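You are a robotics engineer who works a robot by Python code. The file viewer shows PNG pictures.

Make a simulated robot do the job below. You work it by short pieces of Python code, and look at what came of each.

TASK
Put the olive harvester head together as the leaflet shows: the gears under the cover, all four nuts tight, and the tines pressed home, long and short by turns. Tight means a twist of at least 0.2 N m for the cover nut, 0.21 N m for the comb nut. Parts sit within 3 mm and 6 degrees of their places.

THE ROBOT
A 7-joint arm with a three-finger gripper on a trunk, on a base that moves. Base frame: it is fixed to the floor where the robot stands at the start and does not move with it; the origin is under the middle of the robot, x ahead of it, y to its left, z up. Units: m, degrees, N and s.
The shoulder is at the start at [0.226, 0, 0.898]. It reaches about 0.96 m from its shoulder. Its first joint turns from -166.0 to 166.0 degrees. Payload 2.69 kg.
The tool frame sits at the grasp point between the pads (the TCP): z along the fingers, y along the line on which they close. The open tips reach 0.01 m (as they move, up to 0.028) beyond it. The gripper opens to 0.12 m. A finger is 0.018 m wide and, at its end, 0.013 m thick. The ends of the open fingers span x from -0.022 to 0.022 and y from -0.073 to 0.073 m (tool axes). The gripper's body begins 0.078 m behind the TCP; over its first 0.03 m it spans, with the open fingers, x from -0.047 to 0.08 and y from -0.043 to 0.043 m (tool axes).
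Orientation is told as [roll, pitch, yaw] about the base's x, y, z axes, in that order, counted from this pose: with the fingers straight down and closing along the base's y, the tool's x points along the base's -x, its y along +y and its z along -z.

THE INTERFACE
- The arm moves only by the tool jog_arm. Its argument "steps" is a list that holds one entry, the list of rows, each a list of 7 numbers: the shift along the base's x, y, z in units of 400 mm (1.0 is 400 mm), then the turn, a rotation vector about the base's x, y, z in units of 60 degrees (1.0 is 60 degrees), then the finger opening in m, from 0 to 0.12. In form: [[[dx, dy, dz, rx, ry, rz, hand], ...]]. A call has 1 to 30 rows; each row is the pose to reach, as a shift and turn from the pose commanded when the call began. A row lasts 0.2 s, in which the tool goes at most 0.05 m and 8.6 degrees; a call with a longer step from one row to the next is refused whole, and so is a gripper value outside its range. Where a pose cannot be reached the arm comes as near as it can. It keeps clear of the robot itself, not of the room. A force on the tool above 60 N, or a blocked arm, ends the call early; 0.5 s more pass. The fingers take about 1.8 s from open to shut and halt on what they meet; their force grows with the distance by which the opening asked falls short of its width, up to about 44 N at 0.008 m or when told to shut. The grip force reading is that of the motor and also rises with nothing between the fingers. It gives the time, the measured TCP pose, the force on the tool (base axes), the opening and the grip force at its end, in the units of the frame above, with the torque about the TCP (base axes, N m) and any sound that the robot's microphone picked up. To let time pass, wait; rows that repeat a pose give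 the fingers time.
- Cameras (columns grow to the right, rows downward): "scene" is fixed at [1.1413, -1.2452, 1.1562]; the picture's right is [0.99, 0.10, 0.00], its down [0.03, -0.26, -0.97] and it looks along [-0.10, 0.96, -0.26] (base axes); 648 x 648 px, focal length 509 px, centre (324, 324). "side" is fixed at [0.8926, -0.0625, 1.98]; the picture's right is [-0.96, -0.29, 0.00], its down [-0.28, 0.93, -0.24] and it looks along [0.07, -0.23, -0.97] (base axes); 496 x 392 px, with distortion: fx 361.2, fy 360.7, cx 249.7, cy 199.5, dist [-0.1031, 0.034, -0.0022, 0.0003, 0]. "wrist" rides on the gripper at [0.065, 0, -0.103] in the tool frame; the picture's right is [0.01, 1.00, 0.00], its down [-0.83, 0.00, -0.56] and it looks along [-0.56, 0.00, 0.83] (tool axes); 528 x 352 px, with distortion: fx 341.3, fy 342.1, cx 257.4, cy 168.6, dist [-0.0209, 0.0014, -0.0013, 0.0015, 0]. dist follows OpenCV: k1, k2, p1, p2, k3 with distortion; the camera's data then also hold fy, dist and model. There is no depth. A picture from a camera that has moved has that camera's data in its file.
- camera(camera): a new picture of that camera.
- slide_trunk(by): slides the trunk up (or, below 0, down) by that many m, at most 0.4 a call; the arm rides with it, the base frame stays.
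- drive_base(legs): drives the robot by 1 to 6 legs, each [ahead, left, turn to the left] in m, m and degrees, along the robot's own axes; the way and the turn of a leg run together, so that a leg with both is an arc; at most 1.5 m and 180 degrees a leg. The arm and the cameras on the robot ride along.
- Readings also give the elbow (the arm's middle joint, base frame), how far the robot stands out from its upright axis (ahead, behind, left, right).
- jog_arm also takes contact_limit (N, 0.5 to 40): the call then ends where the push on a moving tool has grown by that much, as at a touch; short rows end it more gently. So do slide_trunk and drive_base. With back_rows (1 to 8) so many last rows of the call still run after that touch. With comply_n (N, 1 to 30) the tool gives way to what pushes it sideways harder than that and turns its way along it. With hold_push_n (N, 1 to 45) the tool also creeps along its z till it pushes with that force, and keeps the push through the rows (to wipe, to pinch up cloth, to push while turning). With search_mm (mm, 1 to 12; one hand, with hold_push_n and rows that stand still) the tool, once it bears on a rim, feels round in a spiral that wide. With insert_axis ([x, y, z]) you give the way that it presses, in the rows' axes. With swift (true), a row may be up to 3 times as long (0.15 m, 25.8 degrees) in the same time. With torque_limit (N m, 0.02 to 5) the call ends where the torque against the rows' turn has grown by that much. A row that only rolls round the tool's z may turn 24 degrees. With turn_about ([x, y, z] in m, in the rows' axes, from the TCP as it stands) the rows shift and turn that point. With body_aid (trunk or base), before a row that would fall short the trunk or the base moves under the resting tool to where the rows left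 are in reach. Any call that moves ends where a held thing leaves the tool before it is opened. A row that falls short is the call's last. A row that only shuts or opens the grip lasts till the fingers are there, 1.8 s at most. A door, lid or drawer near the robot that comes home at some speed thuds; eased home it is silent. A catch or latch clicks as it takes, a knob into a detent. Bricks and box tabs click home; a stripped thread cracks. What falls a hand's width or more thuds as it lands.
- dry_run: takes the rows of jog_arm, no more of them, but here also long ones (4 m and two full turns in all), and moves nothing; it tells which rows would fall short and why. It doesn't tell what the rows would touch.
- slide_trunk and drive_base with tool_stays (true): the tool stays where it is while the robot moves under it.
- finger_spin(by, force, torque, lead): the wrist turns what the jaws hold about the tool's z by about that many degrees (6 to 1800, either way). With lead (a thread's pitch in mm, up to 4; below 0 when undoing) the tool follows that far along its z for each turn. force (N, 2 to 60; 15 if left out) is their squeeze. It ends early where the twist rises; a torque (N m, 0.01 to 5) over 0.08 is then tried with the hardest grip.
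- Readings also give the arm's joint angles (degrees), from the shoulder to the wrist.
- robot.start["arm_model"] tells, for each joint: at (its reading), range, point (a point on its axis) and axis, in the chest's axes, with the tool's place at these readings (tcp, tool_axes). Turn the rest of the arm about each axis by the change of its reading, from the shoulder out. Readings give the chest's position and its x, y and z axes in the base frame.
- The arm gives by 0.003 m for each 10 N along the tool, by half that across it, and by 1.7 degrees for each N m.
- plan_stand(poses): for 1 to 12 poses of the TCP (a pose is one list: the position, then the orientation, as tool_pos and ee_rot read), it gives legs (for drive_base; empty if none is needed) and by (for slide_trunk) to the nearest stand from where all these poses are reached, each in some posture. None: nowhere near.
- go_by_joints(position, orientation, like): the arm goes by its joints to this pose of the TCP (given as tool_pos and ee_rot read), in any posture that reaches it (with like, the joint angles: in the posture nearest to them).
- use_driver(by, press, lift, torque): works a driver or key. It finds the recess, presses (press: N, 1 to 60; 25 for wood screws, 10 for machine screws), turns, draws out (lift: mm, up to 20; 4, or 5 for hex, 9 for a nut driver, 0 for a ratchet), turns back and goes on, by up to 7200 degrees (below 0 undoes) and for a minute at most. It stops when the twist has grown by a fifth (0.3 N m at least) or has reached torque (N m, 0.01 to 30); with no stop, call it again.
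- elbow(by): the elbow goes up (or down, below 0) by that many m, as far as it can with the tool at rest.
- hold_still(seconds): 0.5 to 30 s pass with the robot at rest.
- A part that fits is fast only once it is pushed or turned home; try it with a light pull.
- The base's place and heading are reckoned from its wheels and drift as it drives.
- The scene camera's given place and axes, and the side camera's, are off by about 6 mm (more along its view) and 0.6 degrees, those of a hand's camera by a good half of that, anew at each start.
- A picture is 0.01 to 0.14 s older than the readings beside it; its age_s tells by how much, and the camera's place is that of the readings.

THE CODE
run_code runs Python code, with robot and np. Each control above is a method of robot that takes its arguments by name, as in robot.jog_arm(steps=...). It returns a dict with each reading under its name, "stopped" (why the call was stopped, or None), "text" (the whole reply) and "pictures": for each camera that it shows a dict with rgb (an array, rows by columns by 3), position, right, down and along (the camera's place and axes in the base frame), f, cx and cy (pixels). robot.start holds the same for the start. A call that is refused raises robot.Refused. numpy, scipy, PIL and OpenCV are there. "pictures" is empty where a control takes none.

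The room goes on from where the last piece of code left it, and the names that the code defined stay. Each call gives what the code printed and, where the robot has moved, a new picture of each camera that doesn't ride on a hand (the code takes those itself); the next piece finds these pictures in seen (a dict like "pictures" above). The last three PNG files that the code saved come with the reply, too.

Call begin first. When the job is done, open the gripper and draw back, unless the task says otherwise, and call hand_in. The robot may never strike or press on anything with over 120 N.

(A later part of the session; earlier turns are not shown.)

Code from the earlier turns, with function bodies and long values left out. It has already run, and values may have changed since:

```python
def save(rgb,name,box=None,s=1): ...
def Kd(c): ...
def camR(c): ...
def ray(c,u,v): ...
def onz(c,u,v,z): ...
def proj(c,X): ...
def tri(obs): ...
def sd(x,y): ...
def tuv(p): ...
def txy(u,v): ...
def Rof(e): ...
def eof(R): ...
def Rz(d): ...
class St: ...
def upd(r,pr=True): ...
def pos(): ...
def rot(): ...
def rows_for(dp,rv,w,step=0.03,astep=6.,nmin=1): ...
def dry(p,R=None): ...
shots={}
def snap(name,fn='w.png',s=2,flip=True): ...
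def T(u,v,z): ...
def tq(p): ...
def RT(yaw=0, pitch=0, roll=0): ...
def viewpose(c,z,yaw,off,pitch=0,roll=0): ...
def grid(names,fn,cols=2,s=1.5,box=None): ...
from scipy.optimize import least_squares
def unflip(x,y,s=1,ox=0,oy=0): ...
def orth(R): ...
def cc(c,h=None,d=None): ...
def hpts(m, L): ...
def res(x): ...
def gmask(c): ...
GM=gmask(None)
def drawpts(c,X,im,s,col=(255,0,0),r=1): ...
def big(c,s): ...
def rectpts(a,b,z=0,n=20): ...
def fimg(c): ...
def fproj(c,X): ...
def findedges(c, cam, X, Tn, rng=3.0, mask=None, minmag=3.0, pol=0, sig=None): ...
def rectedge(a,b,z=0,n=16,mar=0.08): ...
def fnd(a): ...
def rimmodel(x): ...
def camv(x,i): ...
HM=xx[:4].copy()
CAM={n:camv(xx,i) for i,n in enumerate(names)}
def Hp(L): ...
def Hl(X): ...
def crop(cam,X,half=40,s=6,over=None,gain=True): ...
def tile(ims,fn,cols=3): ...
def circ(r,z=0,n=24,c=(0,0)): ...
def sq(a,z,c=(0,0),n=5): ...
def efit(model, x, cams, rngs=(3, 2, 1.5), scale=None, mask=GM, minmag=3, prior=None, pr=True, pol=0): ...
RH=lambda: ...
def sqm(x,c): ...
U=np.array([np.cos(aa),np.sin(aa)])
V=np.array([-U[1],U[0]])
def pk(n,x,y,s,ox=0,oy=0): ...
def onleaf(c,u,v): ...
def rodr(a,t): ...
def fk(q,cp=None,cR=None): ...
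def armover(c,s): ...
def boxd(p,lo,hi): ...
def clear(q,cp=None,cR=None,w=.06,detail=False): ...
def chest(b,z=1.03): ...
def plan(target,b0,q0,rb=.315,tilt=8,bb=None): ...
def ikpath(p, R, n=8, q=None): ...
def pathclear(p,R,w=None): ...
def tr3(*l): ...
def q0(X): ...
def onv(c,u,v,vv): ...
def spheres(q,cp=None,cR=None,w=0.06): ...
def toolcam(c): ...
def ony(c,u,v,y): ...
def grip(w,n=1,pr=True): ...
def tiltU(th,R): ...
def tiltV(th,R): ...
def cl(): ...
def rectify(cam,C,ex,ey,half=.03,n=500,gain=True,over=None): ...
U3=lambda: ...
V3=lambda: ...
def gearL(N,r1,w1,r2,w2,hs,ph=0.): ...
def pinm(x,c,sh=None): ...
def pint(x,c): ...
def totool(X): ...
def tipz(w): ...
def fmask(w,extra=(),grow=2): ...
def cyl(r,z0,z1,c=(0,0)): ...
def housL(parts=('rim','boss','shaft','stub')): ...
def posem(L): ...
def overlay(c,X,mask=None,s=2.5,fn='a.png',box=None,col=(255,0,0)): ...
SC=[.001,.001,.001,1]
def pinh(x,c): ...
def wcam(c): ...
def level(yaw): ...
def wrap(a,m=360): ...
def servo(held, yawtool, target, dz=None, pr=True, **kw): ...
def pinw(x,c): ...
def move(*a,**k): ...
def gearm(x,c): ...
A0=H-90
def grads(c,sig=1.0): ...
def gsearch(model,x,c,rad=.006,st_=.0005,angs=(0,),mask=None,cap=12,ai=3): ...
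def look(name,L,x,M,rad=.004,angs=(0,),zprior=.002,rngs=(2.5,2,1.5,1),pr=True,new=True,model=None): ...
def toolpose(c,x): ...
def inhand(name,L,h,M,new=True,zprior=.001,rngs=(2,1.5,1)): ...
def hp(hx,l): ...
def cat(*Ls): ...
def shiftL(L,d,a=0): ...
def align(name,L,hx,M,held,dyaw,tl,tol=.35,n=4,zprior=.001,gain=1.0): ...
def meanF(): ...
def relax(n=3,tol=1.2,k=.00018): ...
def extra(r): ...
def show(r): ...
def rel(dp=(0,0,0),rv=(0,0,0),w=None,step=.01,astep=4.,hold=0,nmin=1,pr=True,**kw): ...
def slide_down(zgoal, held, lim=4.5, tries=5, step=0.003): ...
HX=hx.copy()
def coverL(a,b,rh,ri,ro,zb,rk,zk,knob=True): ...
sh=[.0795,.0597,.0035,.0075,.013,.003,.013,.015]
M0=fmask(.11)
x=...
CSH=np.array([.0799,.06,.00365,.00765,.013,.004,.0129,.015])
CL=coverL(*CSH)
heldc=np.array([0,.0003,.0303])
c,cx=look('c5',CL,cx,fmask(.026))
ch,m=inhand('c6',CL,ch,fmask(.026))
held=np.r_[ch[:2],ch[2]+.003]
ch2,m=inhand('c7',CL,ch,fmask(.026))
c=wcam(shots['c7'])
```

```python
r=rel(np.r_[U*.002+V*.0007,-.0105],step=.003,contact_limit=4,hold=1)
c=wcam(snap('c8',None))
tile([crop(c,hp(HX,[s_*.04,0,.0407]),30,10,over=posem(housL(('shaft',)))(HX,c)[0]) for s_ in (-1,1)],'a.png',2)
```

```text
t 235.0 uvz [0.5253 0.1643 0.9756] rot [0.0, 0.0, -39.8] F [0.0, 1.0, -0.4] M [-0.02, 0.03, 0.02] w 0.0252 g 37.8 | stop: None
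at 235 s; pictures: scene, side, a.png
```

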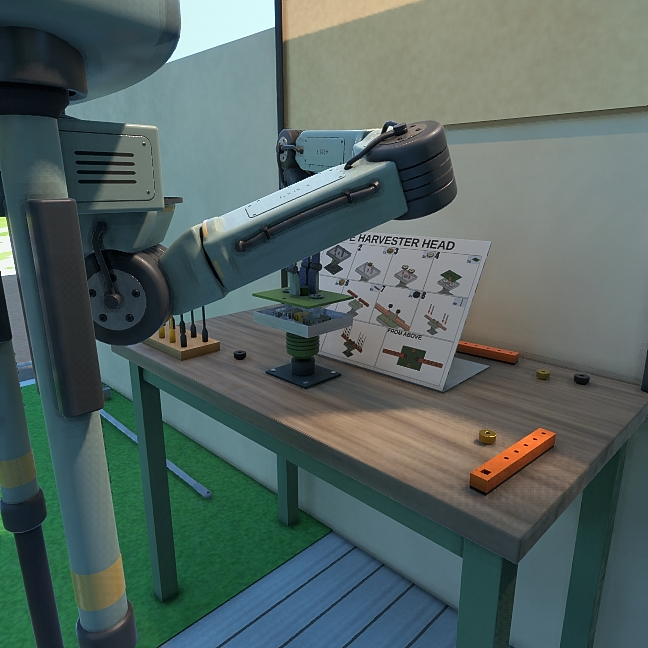

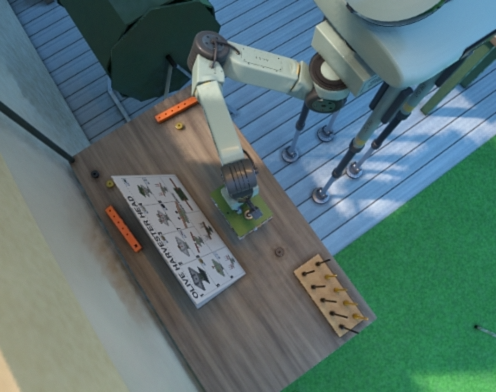

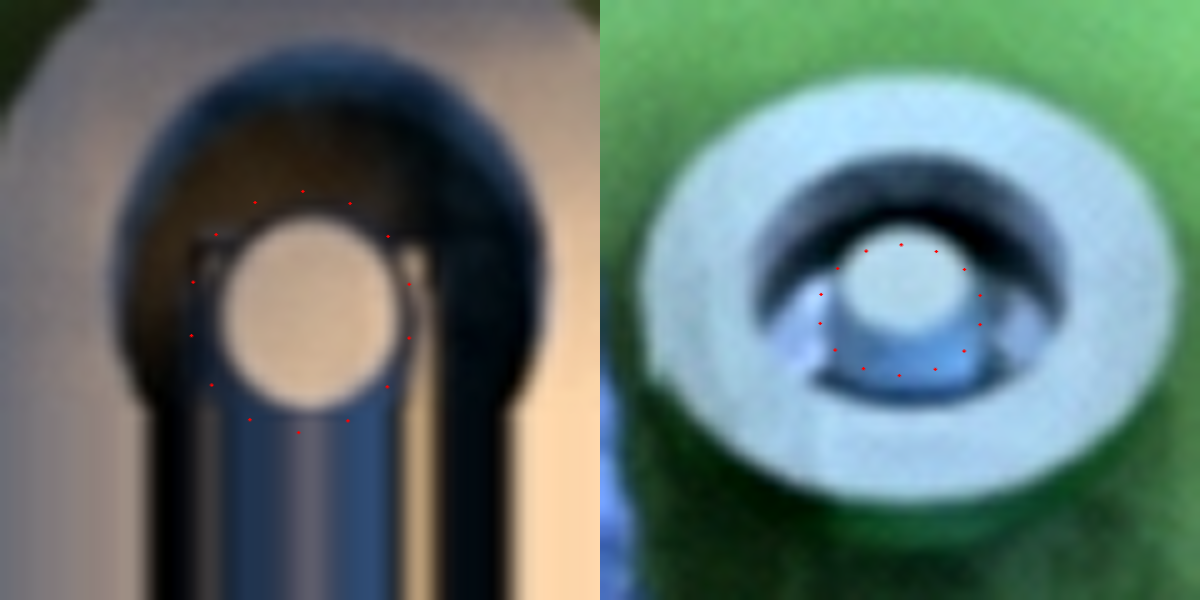

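```python
TIPL=cat(*[circ(.00325,.0415,20,(s_*.04,0)) for s_ in (-1,1)])
c,hx=align('c8',TIPL,HX,None,held,ch[3],[0,0,.0297],tol=.4,n=3,zprior=.003,gain=.8)
tile([crop(c,hp(hx,[s_*.04,0,.0407]),30,10,over=posem(TIPL)(hx,c)[0]) for s_ in (-1,1)],'a.png',2)
```

```text
err mm (u,v,z) [-1.94  0.43 -2.42] yaw -0.19 tilt [0. 0.] obj [0.5238 0.1648 0.9112] 0.04
err mm (u,v,z) [ 0.68 -0.98 -4.22] yaw -0.24 tilt [0. 0.] obj [0.526  0.1661 0.9094] -0.0
err mm (u,v,z) [-0.57 -0.15 -4.13] yaw -0.37 tilt [0. 0.] obj [0.5246 0.1667 0.9101] -0.13
err mm (u,v,z) [ 0.61  0.33 -4.24] yaw 0.17 tilt [-0.1 -0. ] obj [0.5254 0.1647 0.9095] -0.09
at 237 s; pictures: scene, side, a.png
```

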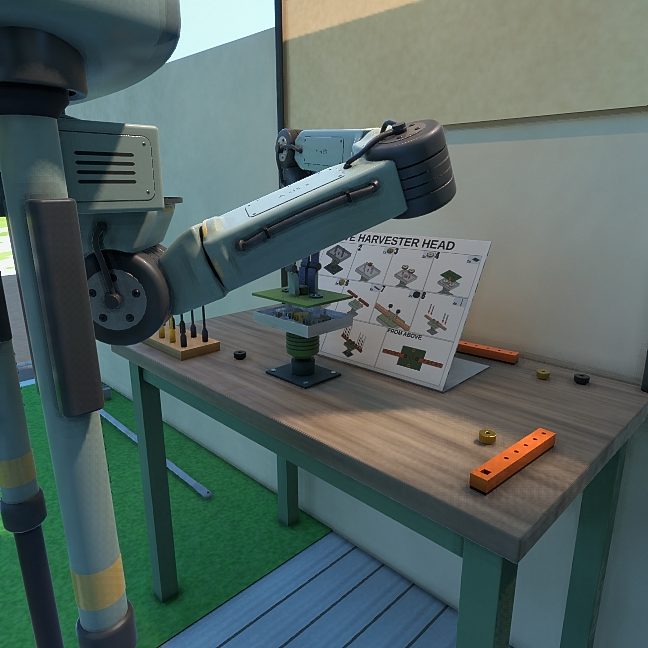

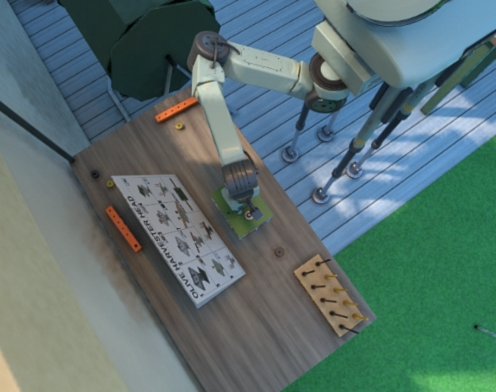

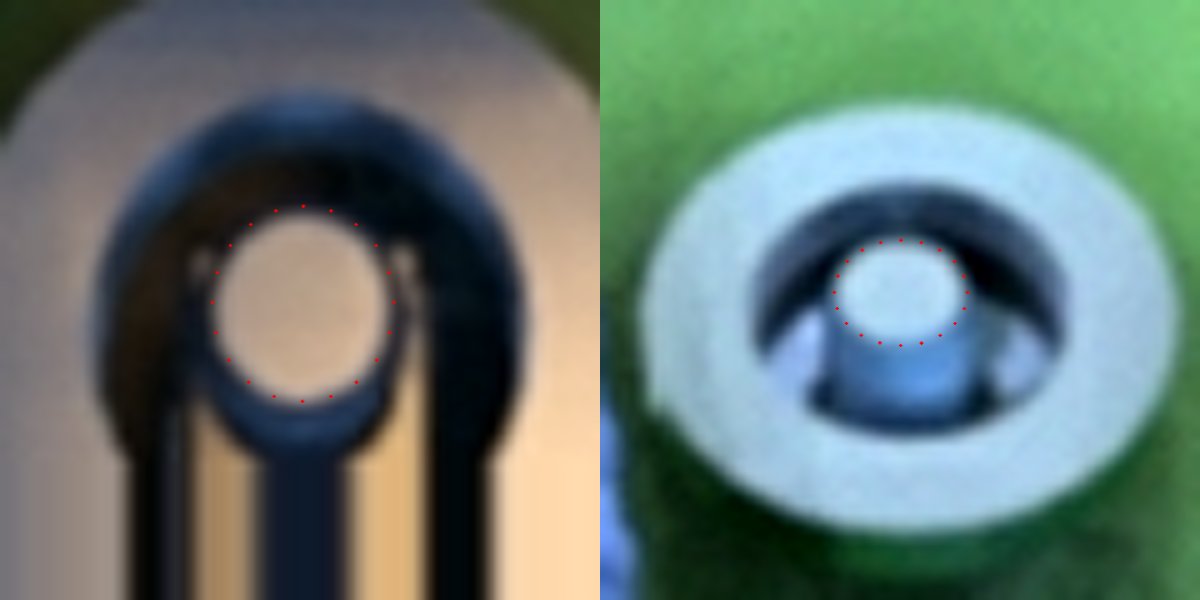

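```python
r=rel(np.r_[U*.0002+V*.0002,-.002],step=.002,pr=False)
left=slide_down(HM[2]+.001,held,lim=4,step=.002)
snap('c9','a.png',2.5)
```

```text
t 241.9 uvz [0.5224 0.1635 0.9437] rot [0.0, 0.0, -40.3] F [0.4, -0.1, 0.5] M [0.08, -0.05, 0.05] w 0.0252 g 38.0 | stop: stopped in row 18: the force on the tool changed by as much as was ask
  left mm 1.9
  F [-0.15  0.1   0.18]
t 243.6 uvz [0.5224 0.1635 0.9437] rot [0.0, 0.0, -40.3] F [0.5, 1.0, 0.1] M [-0.06, 0.01, -0.02] w 0.0252 g 37.9 | stop: stopped in row 3: the force on the tool changed by as much as was aske
  left mm 1.9
  F [ 0.01 -0.09 -0.07]
at 244 s; pictures: scene, side, a.png
```

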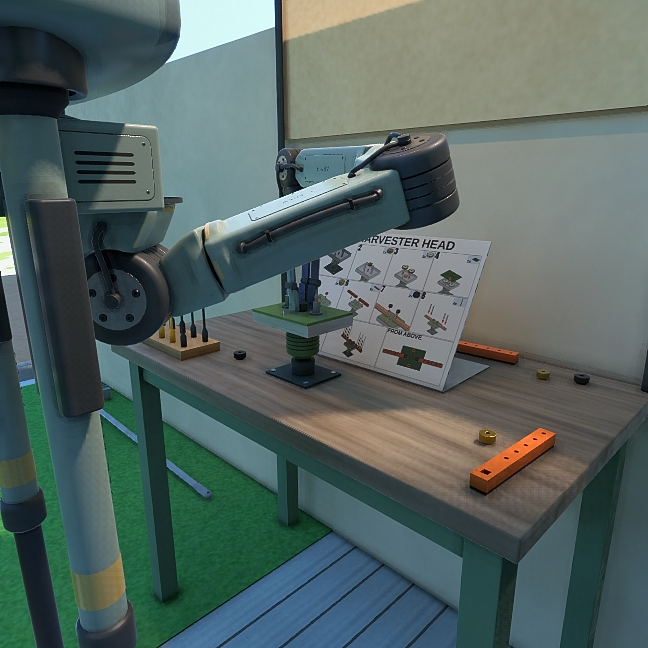

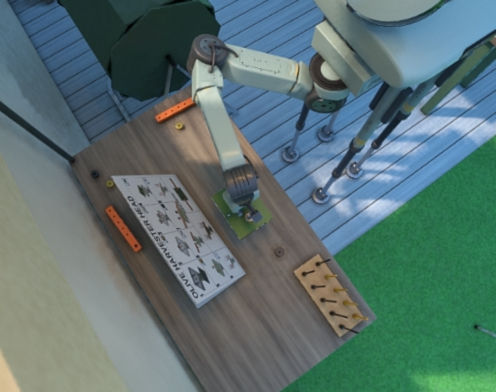

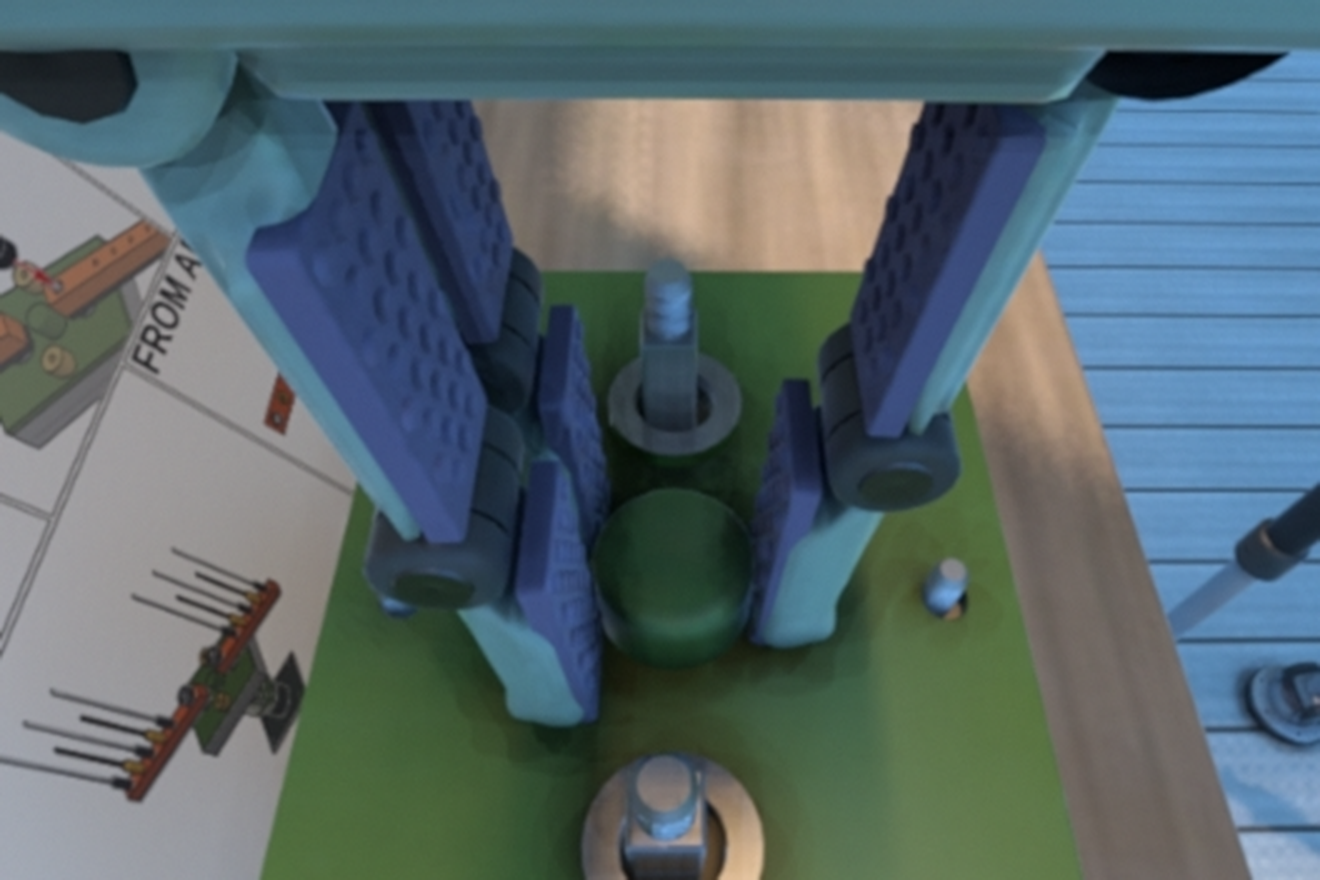

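```python
TL2=cat(TIPL,*[circ(.0024,.0135,12,(0,s_*.047)) for s_ in (-1,)])
c,hx=look('c9',TL2,hx,None,.003,zprior=.004,new=False); e=(hp(hx,[0,0,0])-(c['tp']+c['tR']@held))*1000; print(np.r_[e[:2]@U,e[:2]@V,e[2]],hx[3]-eof(c['tR'])[2])
tile([crop(c,hp(hx,l),30,8,over=posem(TL2)(hx,c)[0]) for l in ([-.04,0,.04],[.04,0,.04],[0,-.047,.01])],'a.png',3)
save(robot.camera(camera='scene')['pictures']['scene']['rgb'],'b.png',(240,270,370,350),9)
```

```text
fit [  0.9889  -0.2966   0.9102 -39.7574] n 33 med 0.24
[ 0.8487  0.9383 -1.2244] 0.5425683117880311
at 244 s; pictures: a.png, b.png
```

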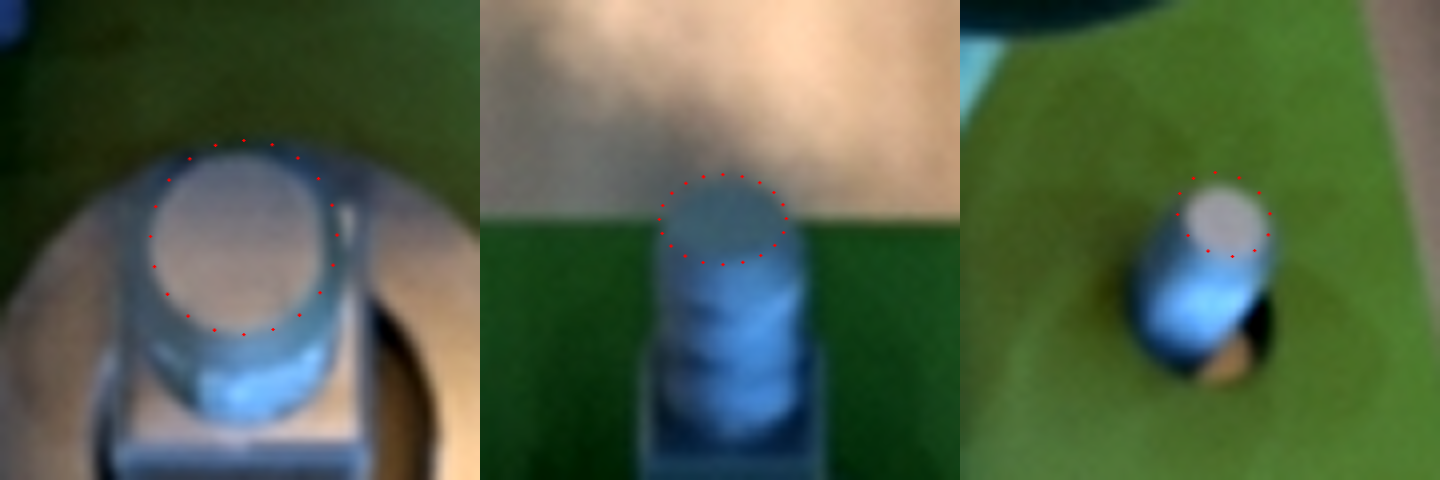

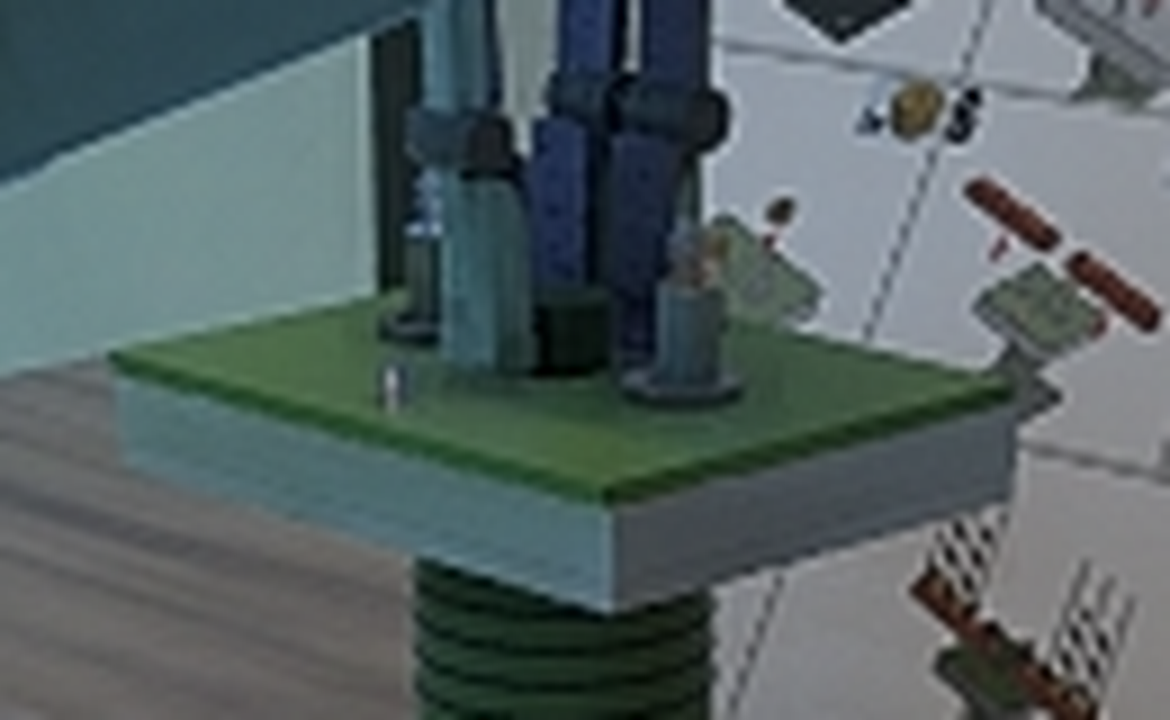

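```python
r=rel(np.r_[U*.0007+V*.0008,.0006],[0,0,.3],hold=1)
r=rel([0,0,-.005],step=.001,contact_limit=10)
r=rel(w=.034,hold=1)
r=rel([0,0,.08],step=.012)
r=move(T(.525,.12,1.005),RT(-10),w=.11,hold=2)
c=wcam(snap('c10',None)); M0=fmask(.11)
c,cx=look('c10',CL,np.r_[hp(HX,[0,0,.004]),HX[3]],M0,new=False); print(tq(cx),cx[3]-A0)
TL3=cat(TIPL,*[circ(.0022,.0135,12,(0,s_*.047)) for s_ in (-1,1)])
c,hx=look('c10',TL3,HX,M0,.003,new=False); print(tq(hx),hx[3]-A0)
overlay(c,np.vstack([posem(CL)(cx,c)[0]]))
```

```text
t 244.8 uvz [0.5239 0.1653 0.9438] rot [-0.5, -0.3, -39.9] F [-0.7, 0.2, -0.7] M [0.08, 0.02, -0.02] w 0.0252 g 38.0 | stop: None
t 246.5 uvz [0.524  0.1659 0.9427] rot [-0.1, -0.3, -39.9] F [0.5, -0.7, 0.7] M [0.14, -0.05, 0.02] w 0.0252 g 37.3 | stop: stopped in row 5: the force on the tool changed by as much as was aske
t 247.3 uvz [0.5241 0.1659 0.9427] rot [-0.1, -0.3, -39.9] F [-0.05, 0.08, -0.2] M [0.02, 0.04, 0.02] w 0.0345 g 0.1 | stop: None
t 249.2 uvz [0.5245 0.1637 1.023 ] rot [0.0, -0.3, -39.9] F [0.5, -1.2, -0.2] M [-0.03, 0.03, -0.03] w 0.0345 g 0.0 | stop: None
t 252.4 uvz [0.5254 0.1226 1.0039] rot [-0.1, -0.2, 39.6] F [0.11, 0.12, -0.09] M [0.03, -0.01, 0.03] w 0.1097 g 0.1 | stop: None
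fit [  0.9909  -0.2952   0.9138 -39.891 ] n 170 med 0.19
[0.5243 0.1669 0.9138] 0.23846419027884735
fit [  0.9905  -0.2956   0.9097 -40.0148] n 57 med 0.38
[0.5242 0.1664 0.9097] 0.11469730711841208
at 252 s; pictures: scene, side, a.png
```

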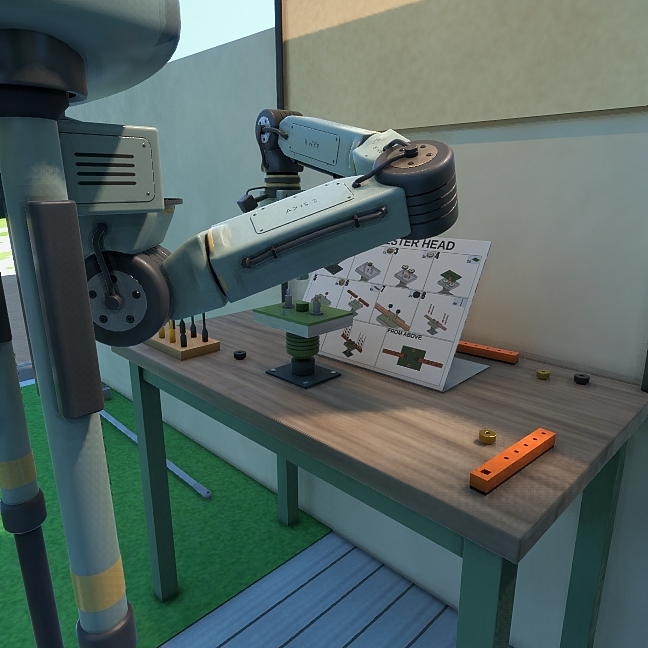

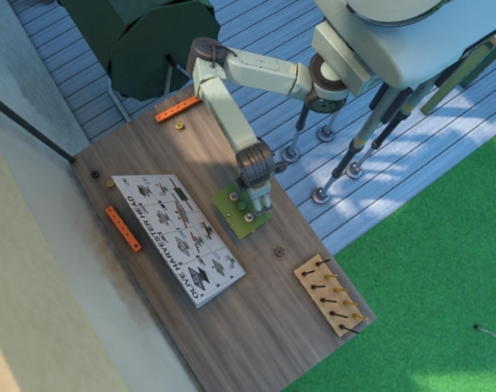

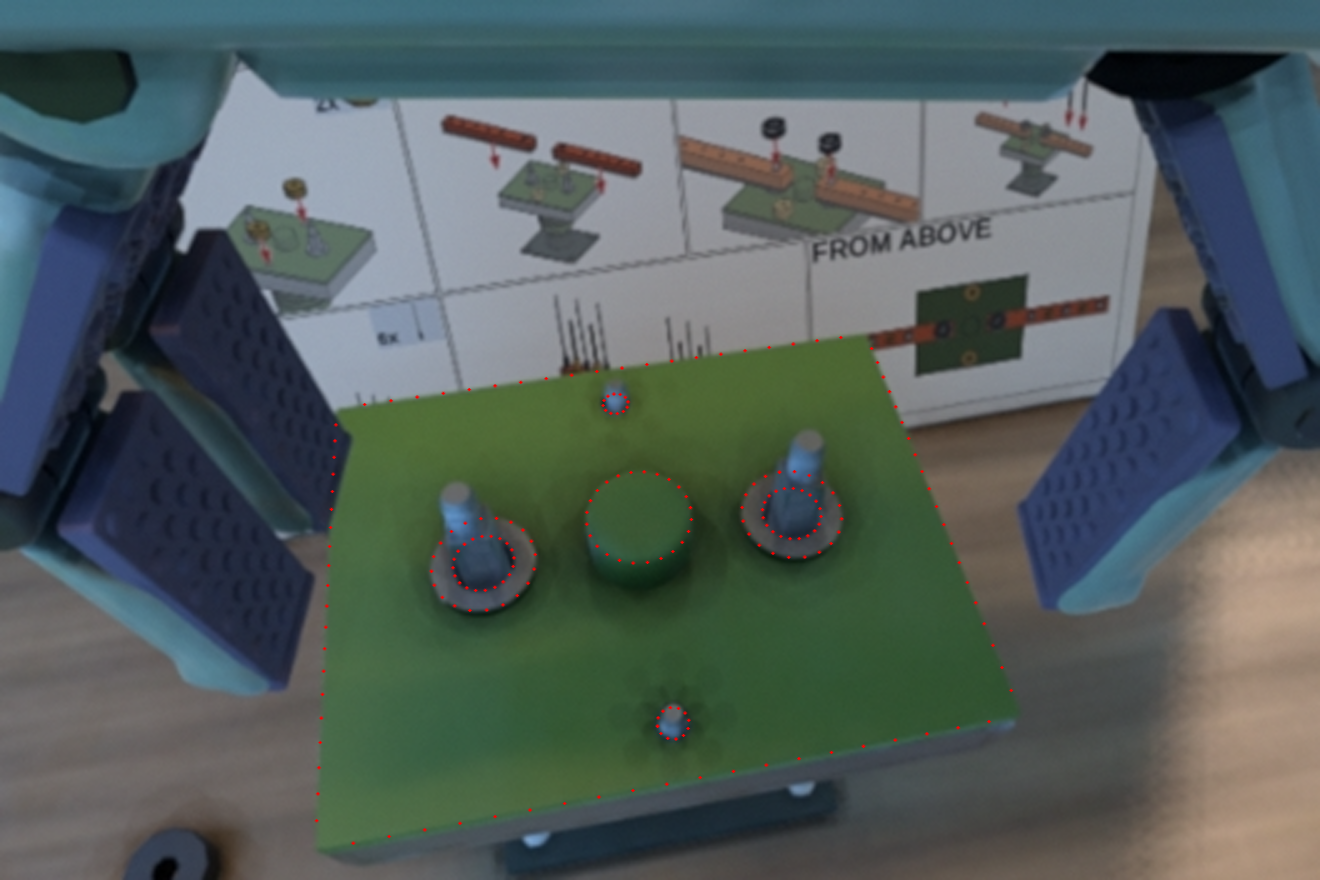

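```python
CXH=cx.copy()
r=move(T(.80,.15,1.02),RT(-20),w=.05,step=.04,pr=False)
r=move(T(.915,.15,.88),RT(-20),step=.025,hold=2); cl(); CAM['n0']=wcam(snap('n0','a.png',2.5))
r=move(T(.90,.167,.85),RT(-90),step=.025,hold=2); cl(); CAM['n1']=wcam(snap('n1',None))
tile([rectify(CAM[n],T(.921,.168,.794),U3(),V3(),.025,600) for n in ('n0','n1')],'b.png',2)
```

```text
t 256.5 uvz [0.9139 0.1528 0.8839] rot [-0.1, -0.4, 29.6] F [0.53, 0.1, -0.4] M [0.03, 0.01, 0.0] w 0.0498 g 0.0 | stop: None
  q [89.9, 98.9, -82.9, 110.8, -79.4, 93.3, -138.3] elb [ 1.0094 -0.1981  1.092 ] tcp [0.9139 0.1528 0.8839] {}
t 259.4 uvz [0.9021 0.1652 0.8469] rot [0.3, 0.2, -40.0] F [0.32, 0.28, -0.51] M [0.0, 0.03, -0.02] w 0.0498 g 0.1 | stop: None
  q [87.7, 100.8, -89.5, 111.1, -79.6, 86.3, -67.4] elb [ 1.0105 -0.182   1.0968] tcp [0.9021 0.1652 0.8469] {}
at 259 s; pictures: scene, side, a.png, b.png
```

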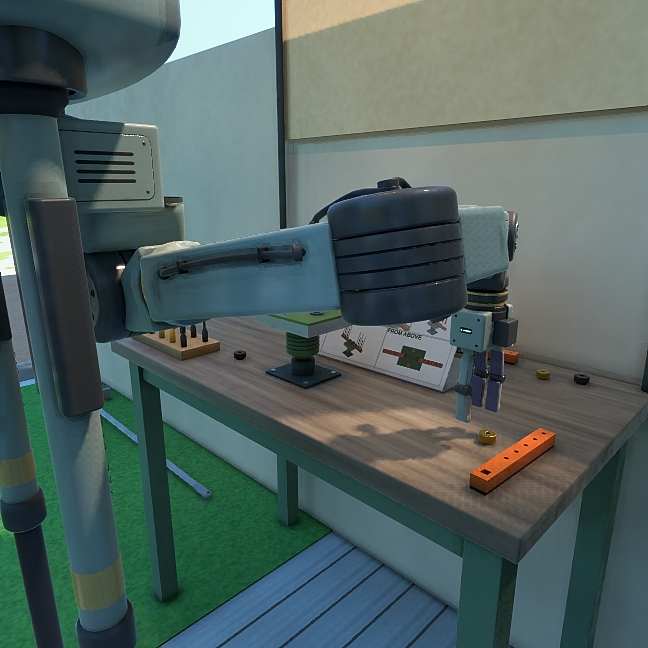

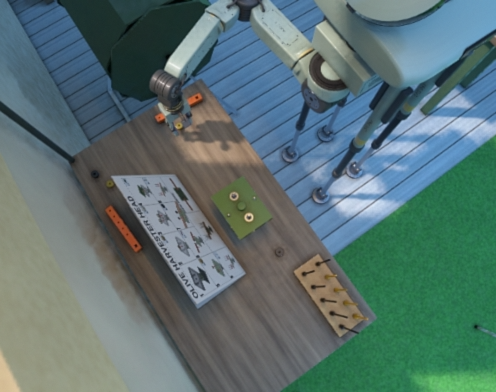

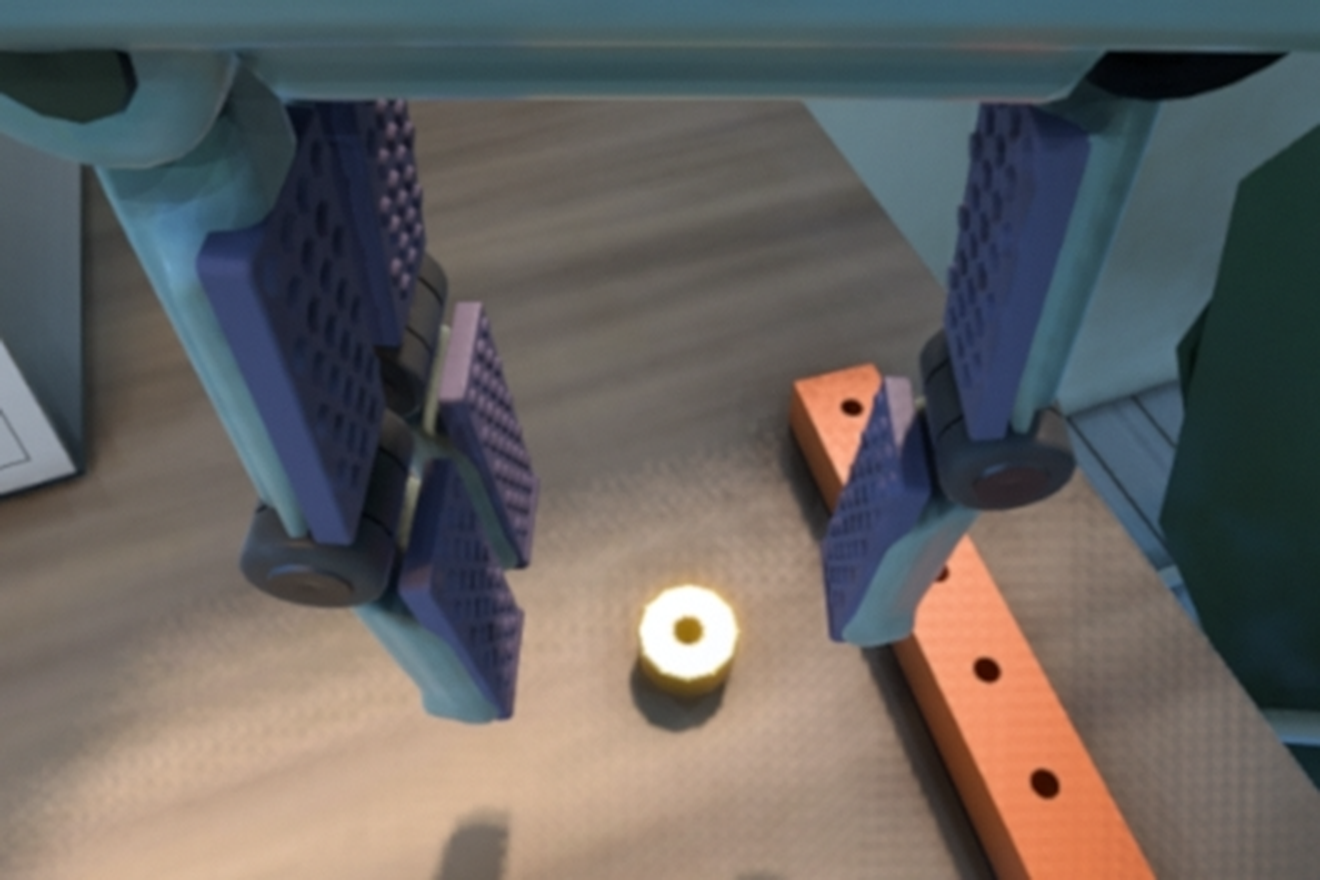

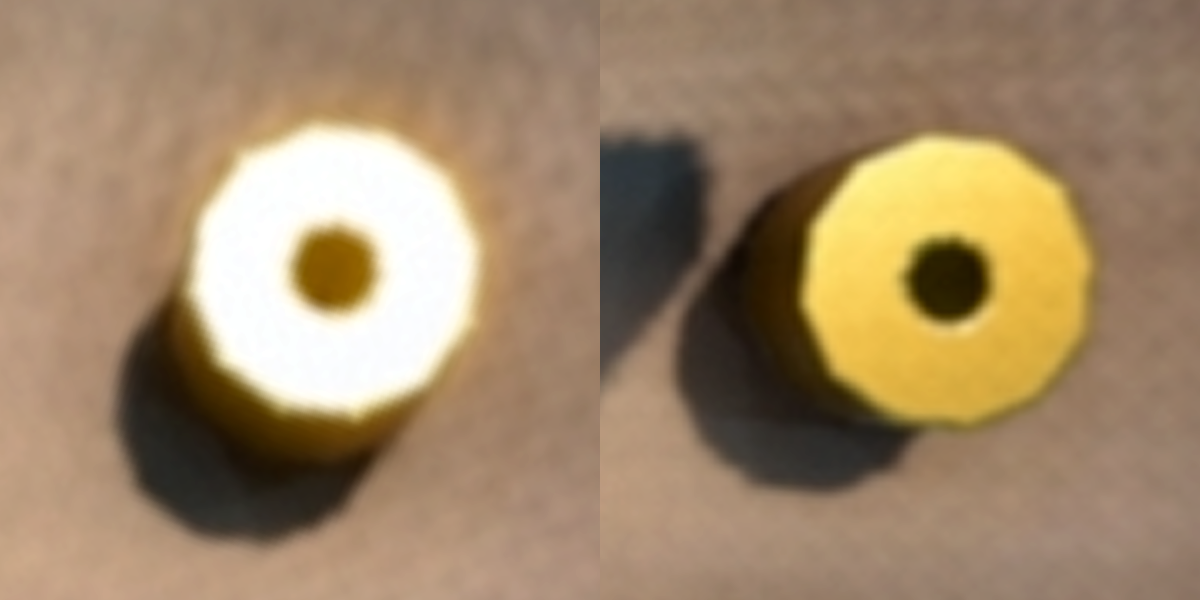

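```python
def nutL(a,rh,N=12):
    X=[];Tn=[]; hw=a*np.tan(np.pi/N)
    for k in range(N):
        Q=Rz(360/N*k)
        for f in (-.6,0,.6): X.append(Q@[a,f*hw,0]); Tn.append(Q@[0,1,0.])
    return cat((np.array(X),np.array(Tn)),circ(rh,0,14))
x=gsearch(posem(nutL(.012,.0034)),np.r_[T(.925,.170,.7945),A0],CAM['n1'],.003,angs=range(-15,15,3))
x=efit(lambda x,c:posem(nutL(*x[4:]))(x,c),np.r_[x,.012,.0034],[CAM['n0'],CAM['n1']],(3,2,1.5,1),SC+[.0005]*2,None); print(tq(x),x[3]-A0)
NL=nutL(*x[4:]); nx=x[:4].copy(); nx[3]=A0+wrap(nx[3]-A0,30)
r=servo([0,0,.015],nx[3],nx[:3]+[0,0,.02],w=.04,step=.012,hold=2)
c,nx=look('n2',NL,nx,fmask(.04,grow=0),zprior=.001); print(toolpose(c,nx))
overlay(c,posem(cat(NL,circ(.0124,-.013)))(nx,c)[0],box=(400,400,950,880))
```

```text
fit [  1.2978  -0.5506   0.7965 -46.3458   0.0116   0.0034] n 100 med 0.15
[0.9235 0.1695 0.7965] -6.2163269341451795
  shift mm (u,v,z) [ 21.41   4.37 -15.43] turn [-0.36  0.06 -6.35]
t 260.5 uvz [0.9219 0.1677 0.832 ] rot [-0.3, 0.1, -46.3] F [0.26, -0.52, 0.12] M [0.0, 0.0, 0.04] w 0.0404 g 0.0 | stop: None
fit [  1.296   -0.5502   0.7982 -45.4672] n 46 med 0.34
[-0.      0.0012  0.0338 -0.8328]
at 261 s; pictures: scene, side, a.png
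```

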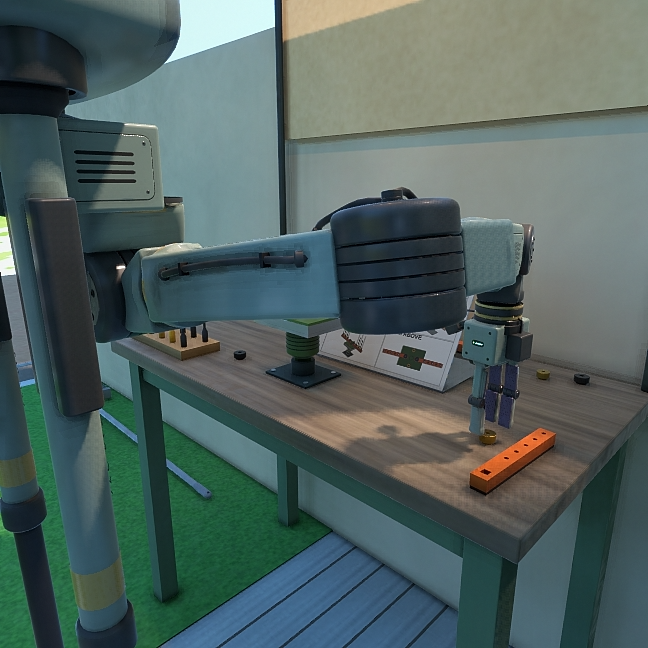

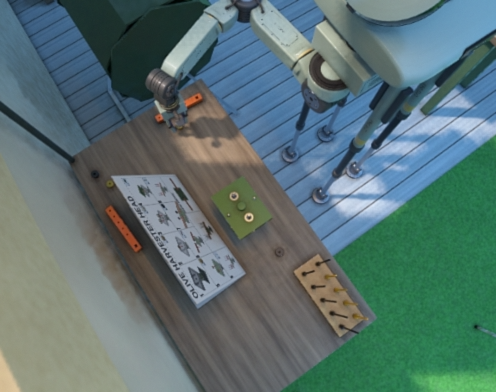

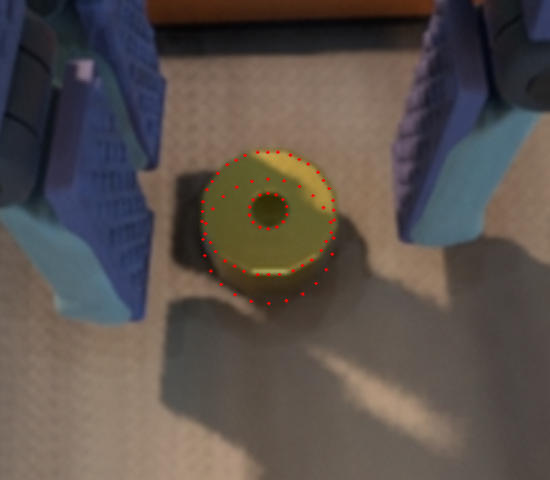

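```python
NZ=.796
c,nx=look('n2',NL,np.r_[nx[:2],NZ,nx[3]],fmask(.04,grow=0),zprior=.0003,new=False); print(toolpose(c,nx))
heldn=np.array([0,.0003,.0175])
r=servo(heldn,nx[3],nx[:3],step=.003,contact_limit=4)
c,nx=align('n3',NL,nx,fmask(.04,grow=0),heldn,0,[0,0,0],tol=.9,n=1,zprior=.0003)
r=rel(w=.029,pr=False); r=rel(w=.014,hold=2)
c,nx=look('n4',NL,nx,None,zprior=.0005); nh=toolpose(c,nx); print(nh, 'tcp z',pos()[2])
r=rel([0,0,.04],step=.01)
nh,m=inhand('n5',NL,nh,None)
overlay(toolcam(shots['n5']),m(nh,0)[0],box=(400,400,950,880))
```

```text
fit [  1.296   -0.5502   0.7982 -45.581 ] n 46 med 0.34
[-0.      0.0012  0.0338 -0.719 ]
  shift mm (u,v,z) [  0.02   0.68 -16.34] turn [ 0.14 -0.29  0.72]
t 262.1 uvz [0.9224 0.17   0.8149] rot [-0.3, 0.1, -45.8] F [-1.2, 0.8, 0.0] M [-0.02, 0.01, 0.0] w 0.0404 g 0.0 | stop: None
err mm (u,v,z) [-0.46 -1.49  0.78] yaw 0.0 tilt [-0.3  0.1] obj [0.9219 0.1687 0.7982] -5.67
err mm (u,v,z) [-0.15  0.97  0.62] yaw 1.08 tilt [-0.3  0.1] obj [0.9219 0.1697 0.798 ] -4.59
t 264.8 uvz [0.922  0.1684 0.815 ] rot [0.1, -0.3, -45.8] F [0.0, 0.07, -0.13] M [0.04, 0.01, -0.01] w 0.0228 g 42.3 | stop: None
fit [  1.2957  -0.5498   0.7993 -45.9949] n 44 med 0.29
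[0.0006 0.0003 0.0157 0.1949] tcp z 0.815
t 266.1 uvz [0.9222 0.1678 0.8551] rot [0.1, -0.3, -45.8] F [-0.4, 0.5, -0.7] M [0.01, 0.02, -0.01] w 0.0228 g 42.7 | stop: None
fit [ 0.0007  0.0002  0.0154 -0.4911] n 43 med 0.38
at 266 s; pictures: scene, side, a.png
```

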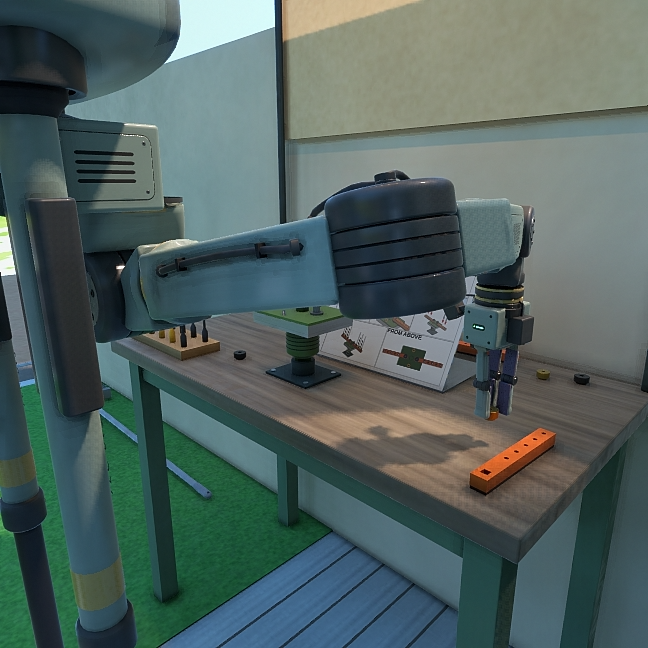

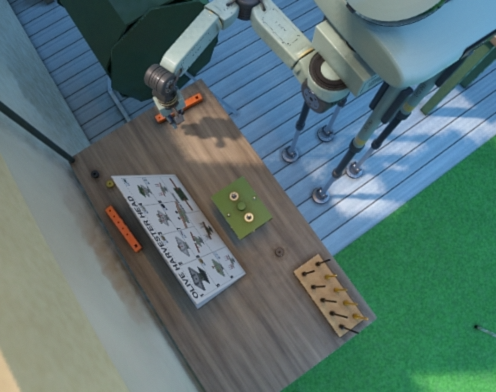

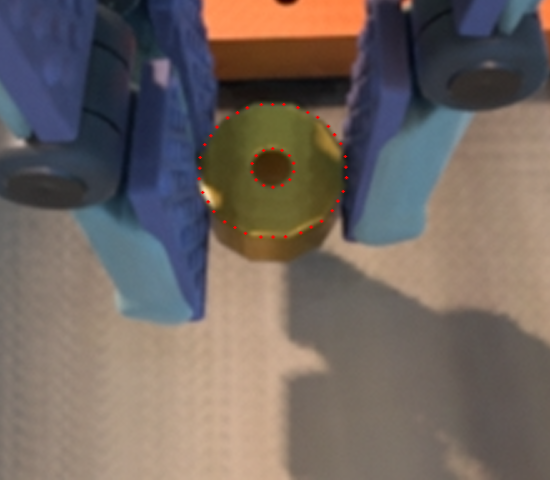

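```python
def efit(model,x,cams,rngs=(3,2,1.5),scale=None,mask=GM,minmag=3,prior=None,pr=True,pol=0):
    x=np.array(x,float); scale=np.ones(len(x))*1e-3 if scale is None else np.array(scale,float); xp=x.copy()
    pri=np.array(prior) if prior is not None else scale*20
    for rng in rngs:
        E=[findedges(c,c,*model(x,c),rng,mask,minmag,pol) for c in cams]
        def f(y):
            xx_=x+y*scale
            r=np.concatenate([((fproj(c,model(xx_,c)[0][e[0]])-e[1])*e[2]).sum(1) for c,e in zip(cams,E)])/0.4
            # edge errors are correlated: weigh the prior up
            return np.r_[np.sign(r)*np.sqrt(np.log1p(r*r))*0.4,(xx_-xp)/pri*0.4*2]
        s=least_squares(f,np.zeros(len(x))+1e-6); x=x+s.x*scale
    if pr: print('fit',x.round(5),'n',len(s.fun)-len(x),'med',np.median(np.abs(s.fun[:-len(x)])).round(2))
    return x
def nutfull(x,c):
    # x: xc,yc,ztop,yaw,a,rh,zbot ; tool frame
    L=nutL(x[4],x[5]); Q=Rz(x[3]); B=nutL(x[4],x[5]); k=(B[0][:,0]>.008)
    X=np.vstack([L[0]@Q.T+x[:3],B[0][k]@Q.T+[x[0],x[1],x[6]]]); return X,np.vstack([L[1]@Q.T,B[1][k]@Q.T])
tc=toolcam(shots['n5'])
for zt in (.0154,.017,.0185,.020):
    x=efit(nutfull,[.0007-(zt-.0154)*.5,.0002,zt,0,.0116*(zt+.125)/.1404,.0034,zt+.014],[tc],(2,1.5,1),SC+[.0005]*3,None,prior=[.01,.01,.00001,10,.01,.01,.01])
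tile([crop(tc,[0,0,.022],45,9)],'a.png',1)
```

```text
fit [0.0007 0.0004 0.0154 1.6053 0.0116 0.0031 0.026 ] n 53 med 0.14
fit [-0.0001  0.0004  0.017   1.8414  0.0118  0.0032  0.0278] n 55 med 0.2
fit [-0.0009  0.0004  0.0185  1.6813  0.0119  0.0032  0.0294] n 56 med 0.19
fit [-0.0016  0.0004  0.02    1.678   0.012   0.0032  0.0311] n 56 med 0.19
at 266 s; pictures: a.png
```

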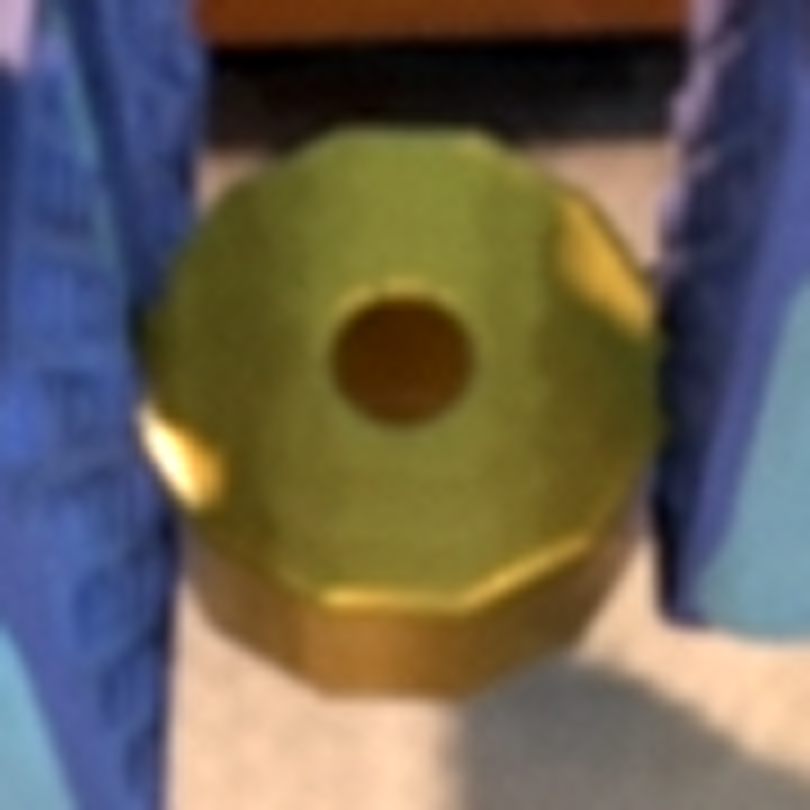

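```python
r=rel([0,0,-.035],step=.008,pr=False); r=rel([0,0,-.009],step=.0015,contact_limit=3)
r=rel(w=.036,hold=1,pr=False); snap('n6',None)
r=rel(rv=[0,0,-90],astep=8,hold=2); snap('n7',None)
r=rel(rv=[0,0,-90],astep=8,hold=2); snap('n8',None)
for zt in (.017,.020):
  for n in ('n6','n7','n8'):
    tc=toolcam(shots[n]); x0_=[.0007-(zt-.0154)*.5,.0002,zt,0,.0116*(zt+.125)/.1404,.0032,zt+.011]
    x0_=gsearch(nutfull,x0_,tc,.004,angs=(-3,0,3))
    x=efit(nutfull,x0_,[tc],(2,1.5,1),SC+[.0005]*3,None,prior=[.01,.01,.00001,10,.01,.01,.01])
tile([crop(toolcam(shots[n]),[0,0,.022],55,5) for n in ('n6','n7','n8')],'a.png',3)
```

```text
t 269.2 uvz [0.9228 0.1686 0.816 ] rot [0.1, -0.3, -45.8] F [-0.9, 0.5, 1.1] M [0.0, 0.04, 0.01] w 0.0228 g 42.7 | stop: stopped in row 6: the force on the tool changed by as much as was aske
t 272.9 uvz [0.9218 0.1681 0.8149] rot [-0.2, -0.2, -135.7] F [0.64, -0.27, -0.16] M [0.0, -0.02, -0.03] w 0.0358 g 0.1 | stop: None
t 275.8 uvz [0.9219 0.1696 0.8153] rot [-0.1, -0.2, 134.3] F [-0.53, -0.03, -0.1] M [0.03, -0.02, -0.02] w 0.0358 g 0.1 | stop: None
fit [-0.0001  0.0004  0.017   2.209   0.0118  0.0032  0.0278] n 53 med 0.1
fit [0.0014 0.0008 0.017  1.5505 0.012  0.0031 0.0268] n 54 med 0.08
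fit [ 0.0025 -0.0002  0.017   1.9933  0.0118  0.0031  0.0277] n 58 med 0.15
fit [-0.0016  0.0004  0.02    2.2924  0.0121  0.0033  0.0311] n 54 med 0.11
fit [-0.0001  0.0008  0.02    1.5472  0.0123  0.0032  0.03  ] n 54 med 0.08
fit [ 0.0011 -0.0002  0.02    2.01    0.012   0.0032  0.031 ] n 58 med 0.15
at 276 s; pictures: scene, side, a.png
```

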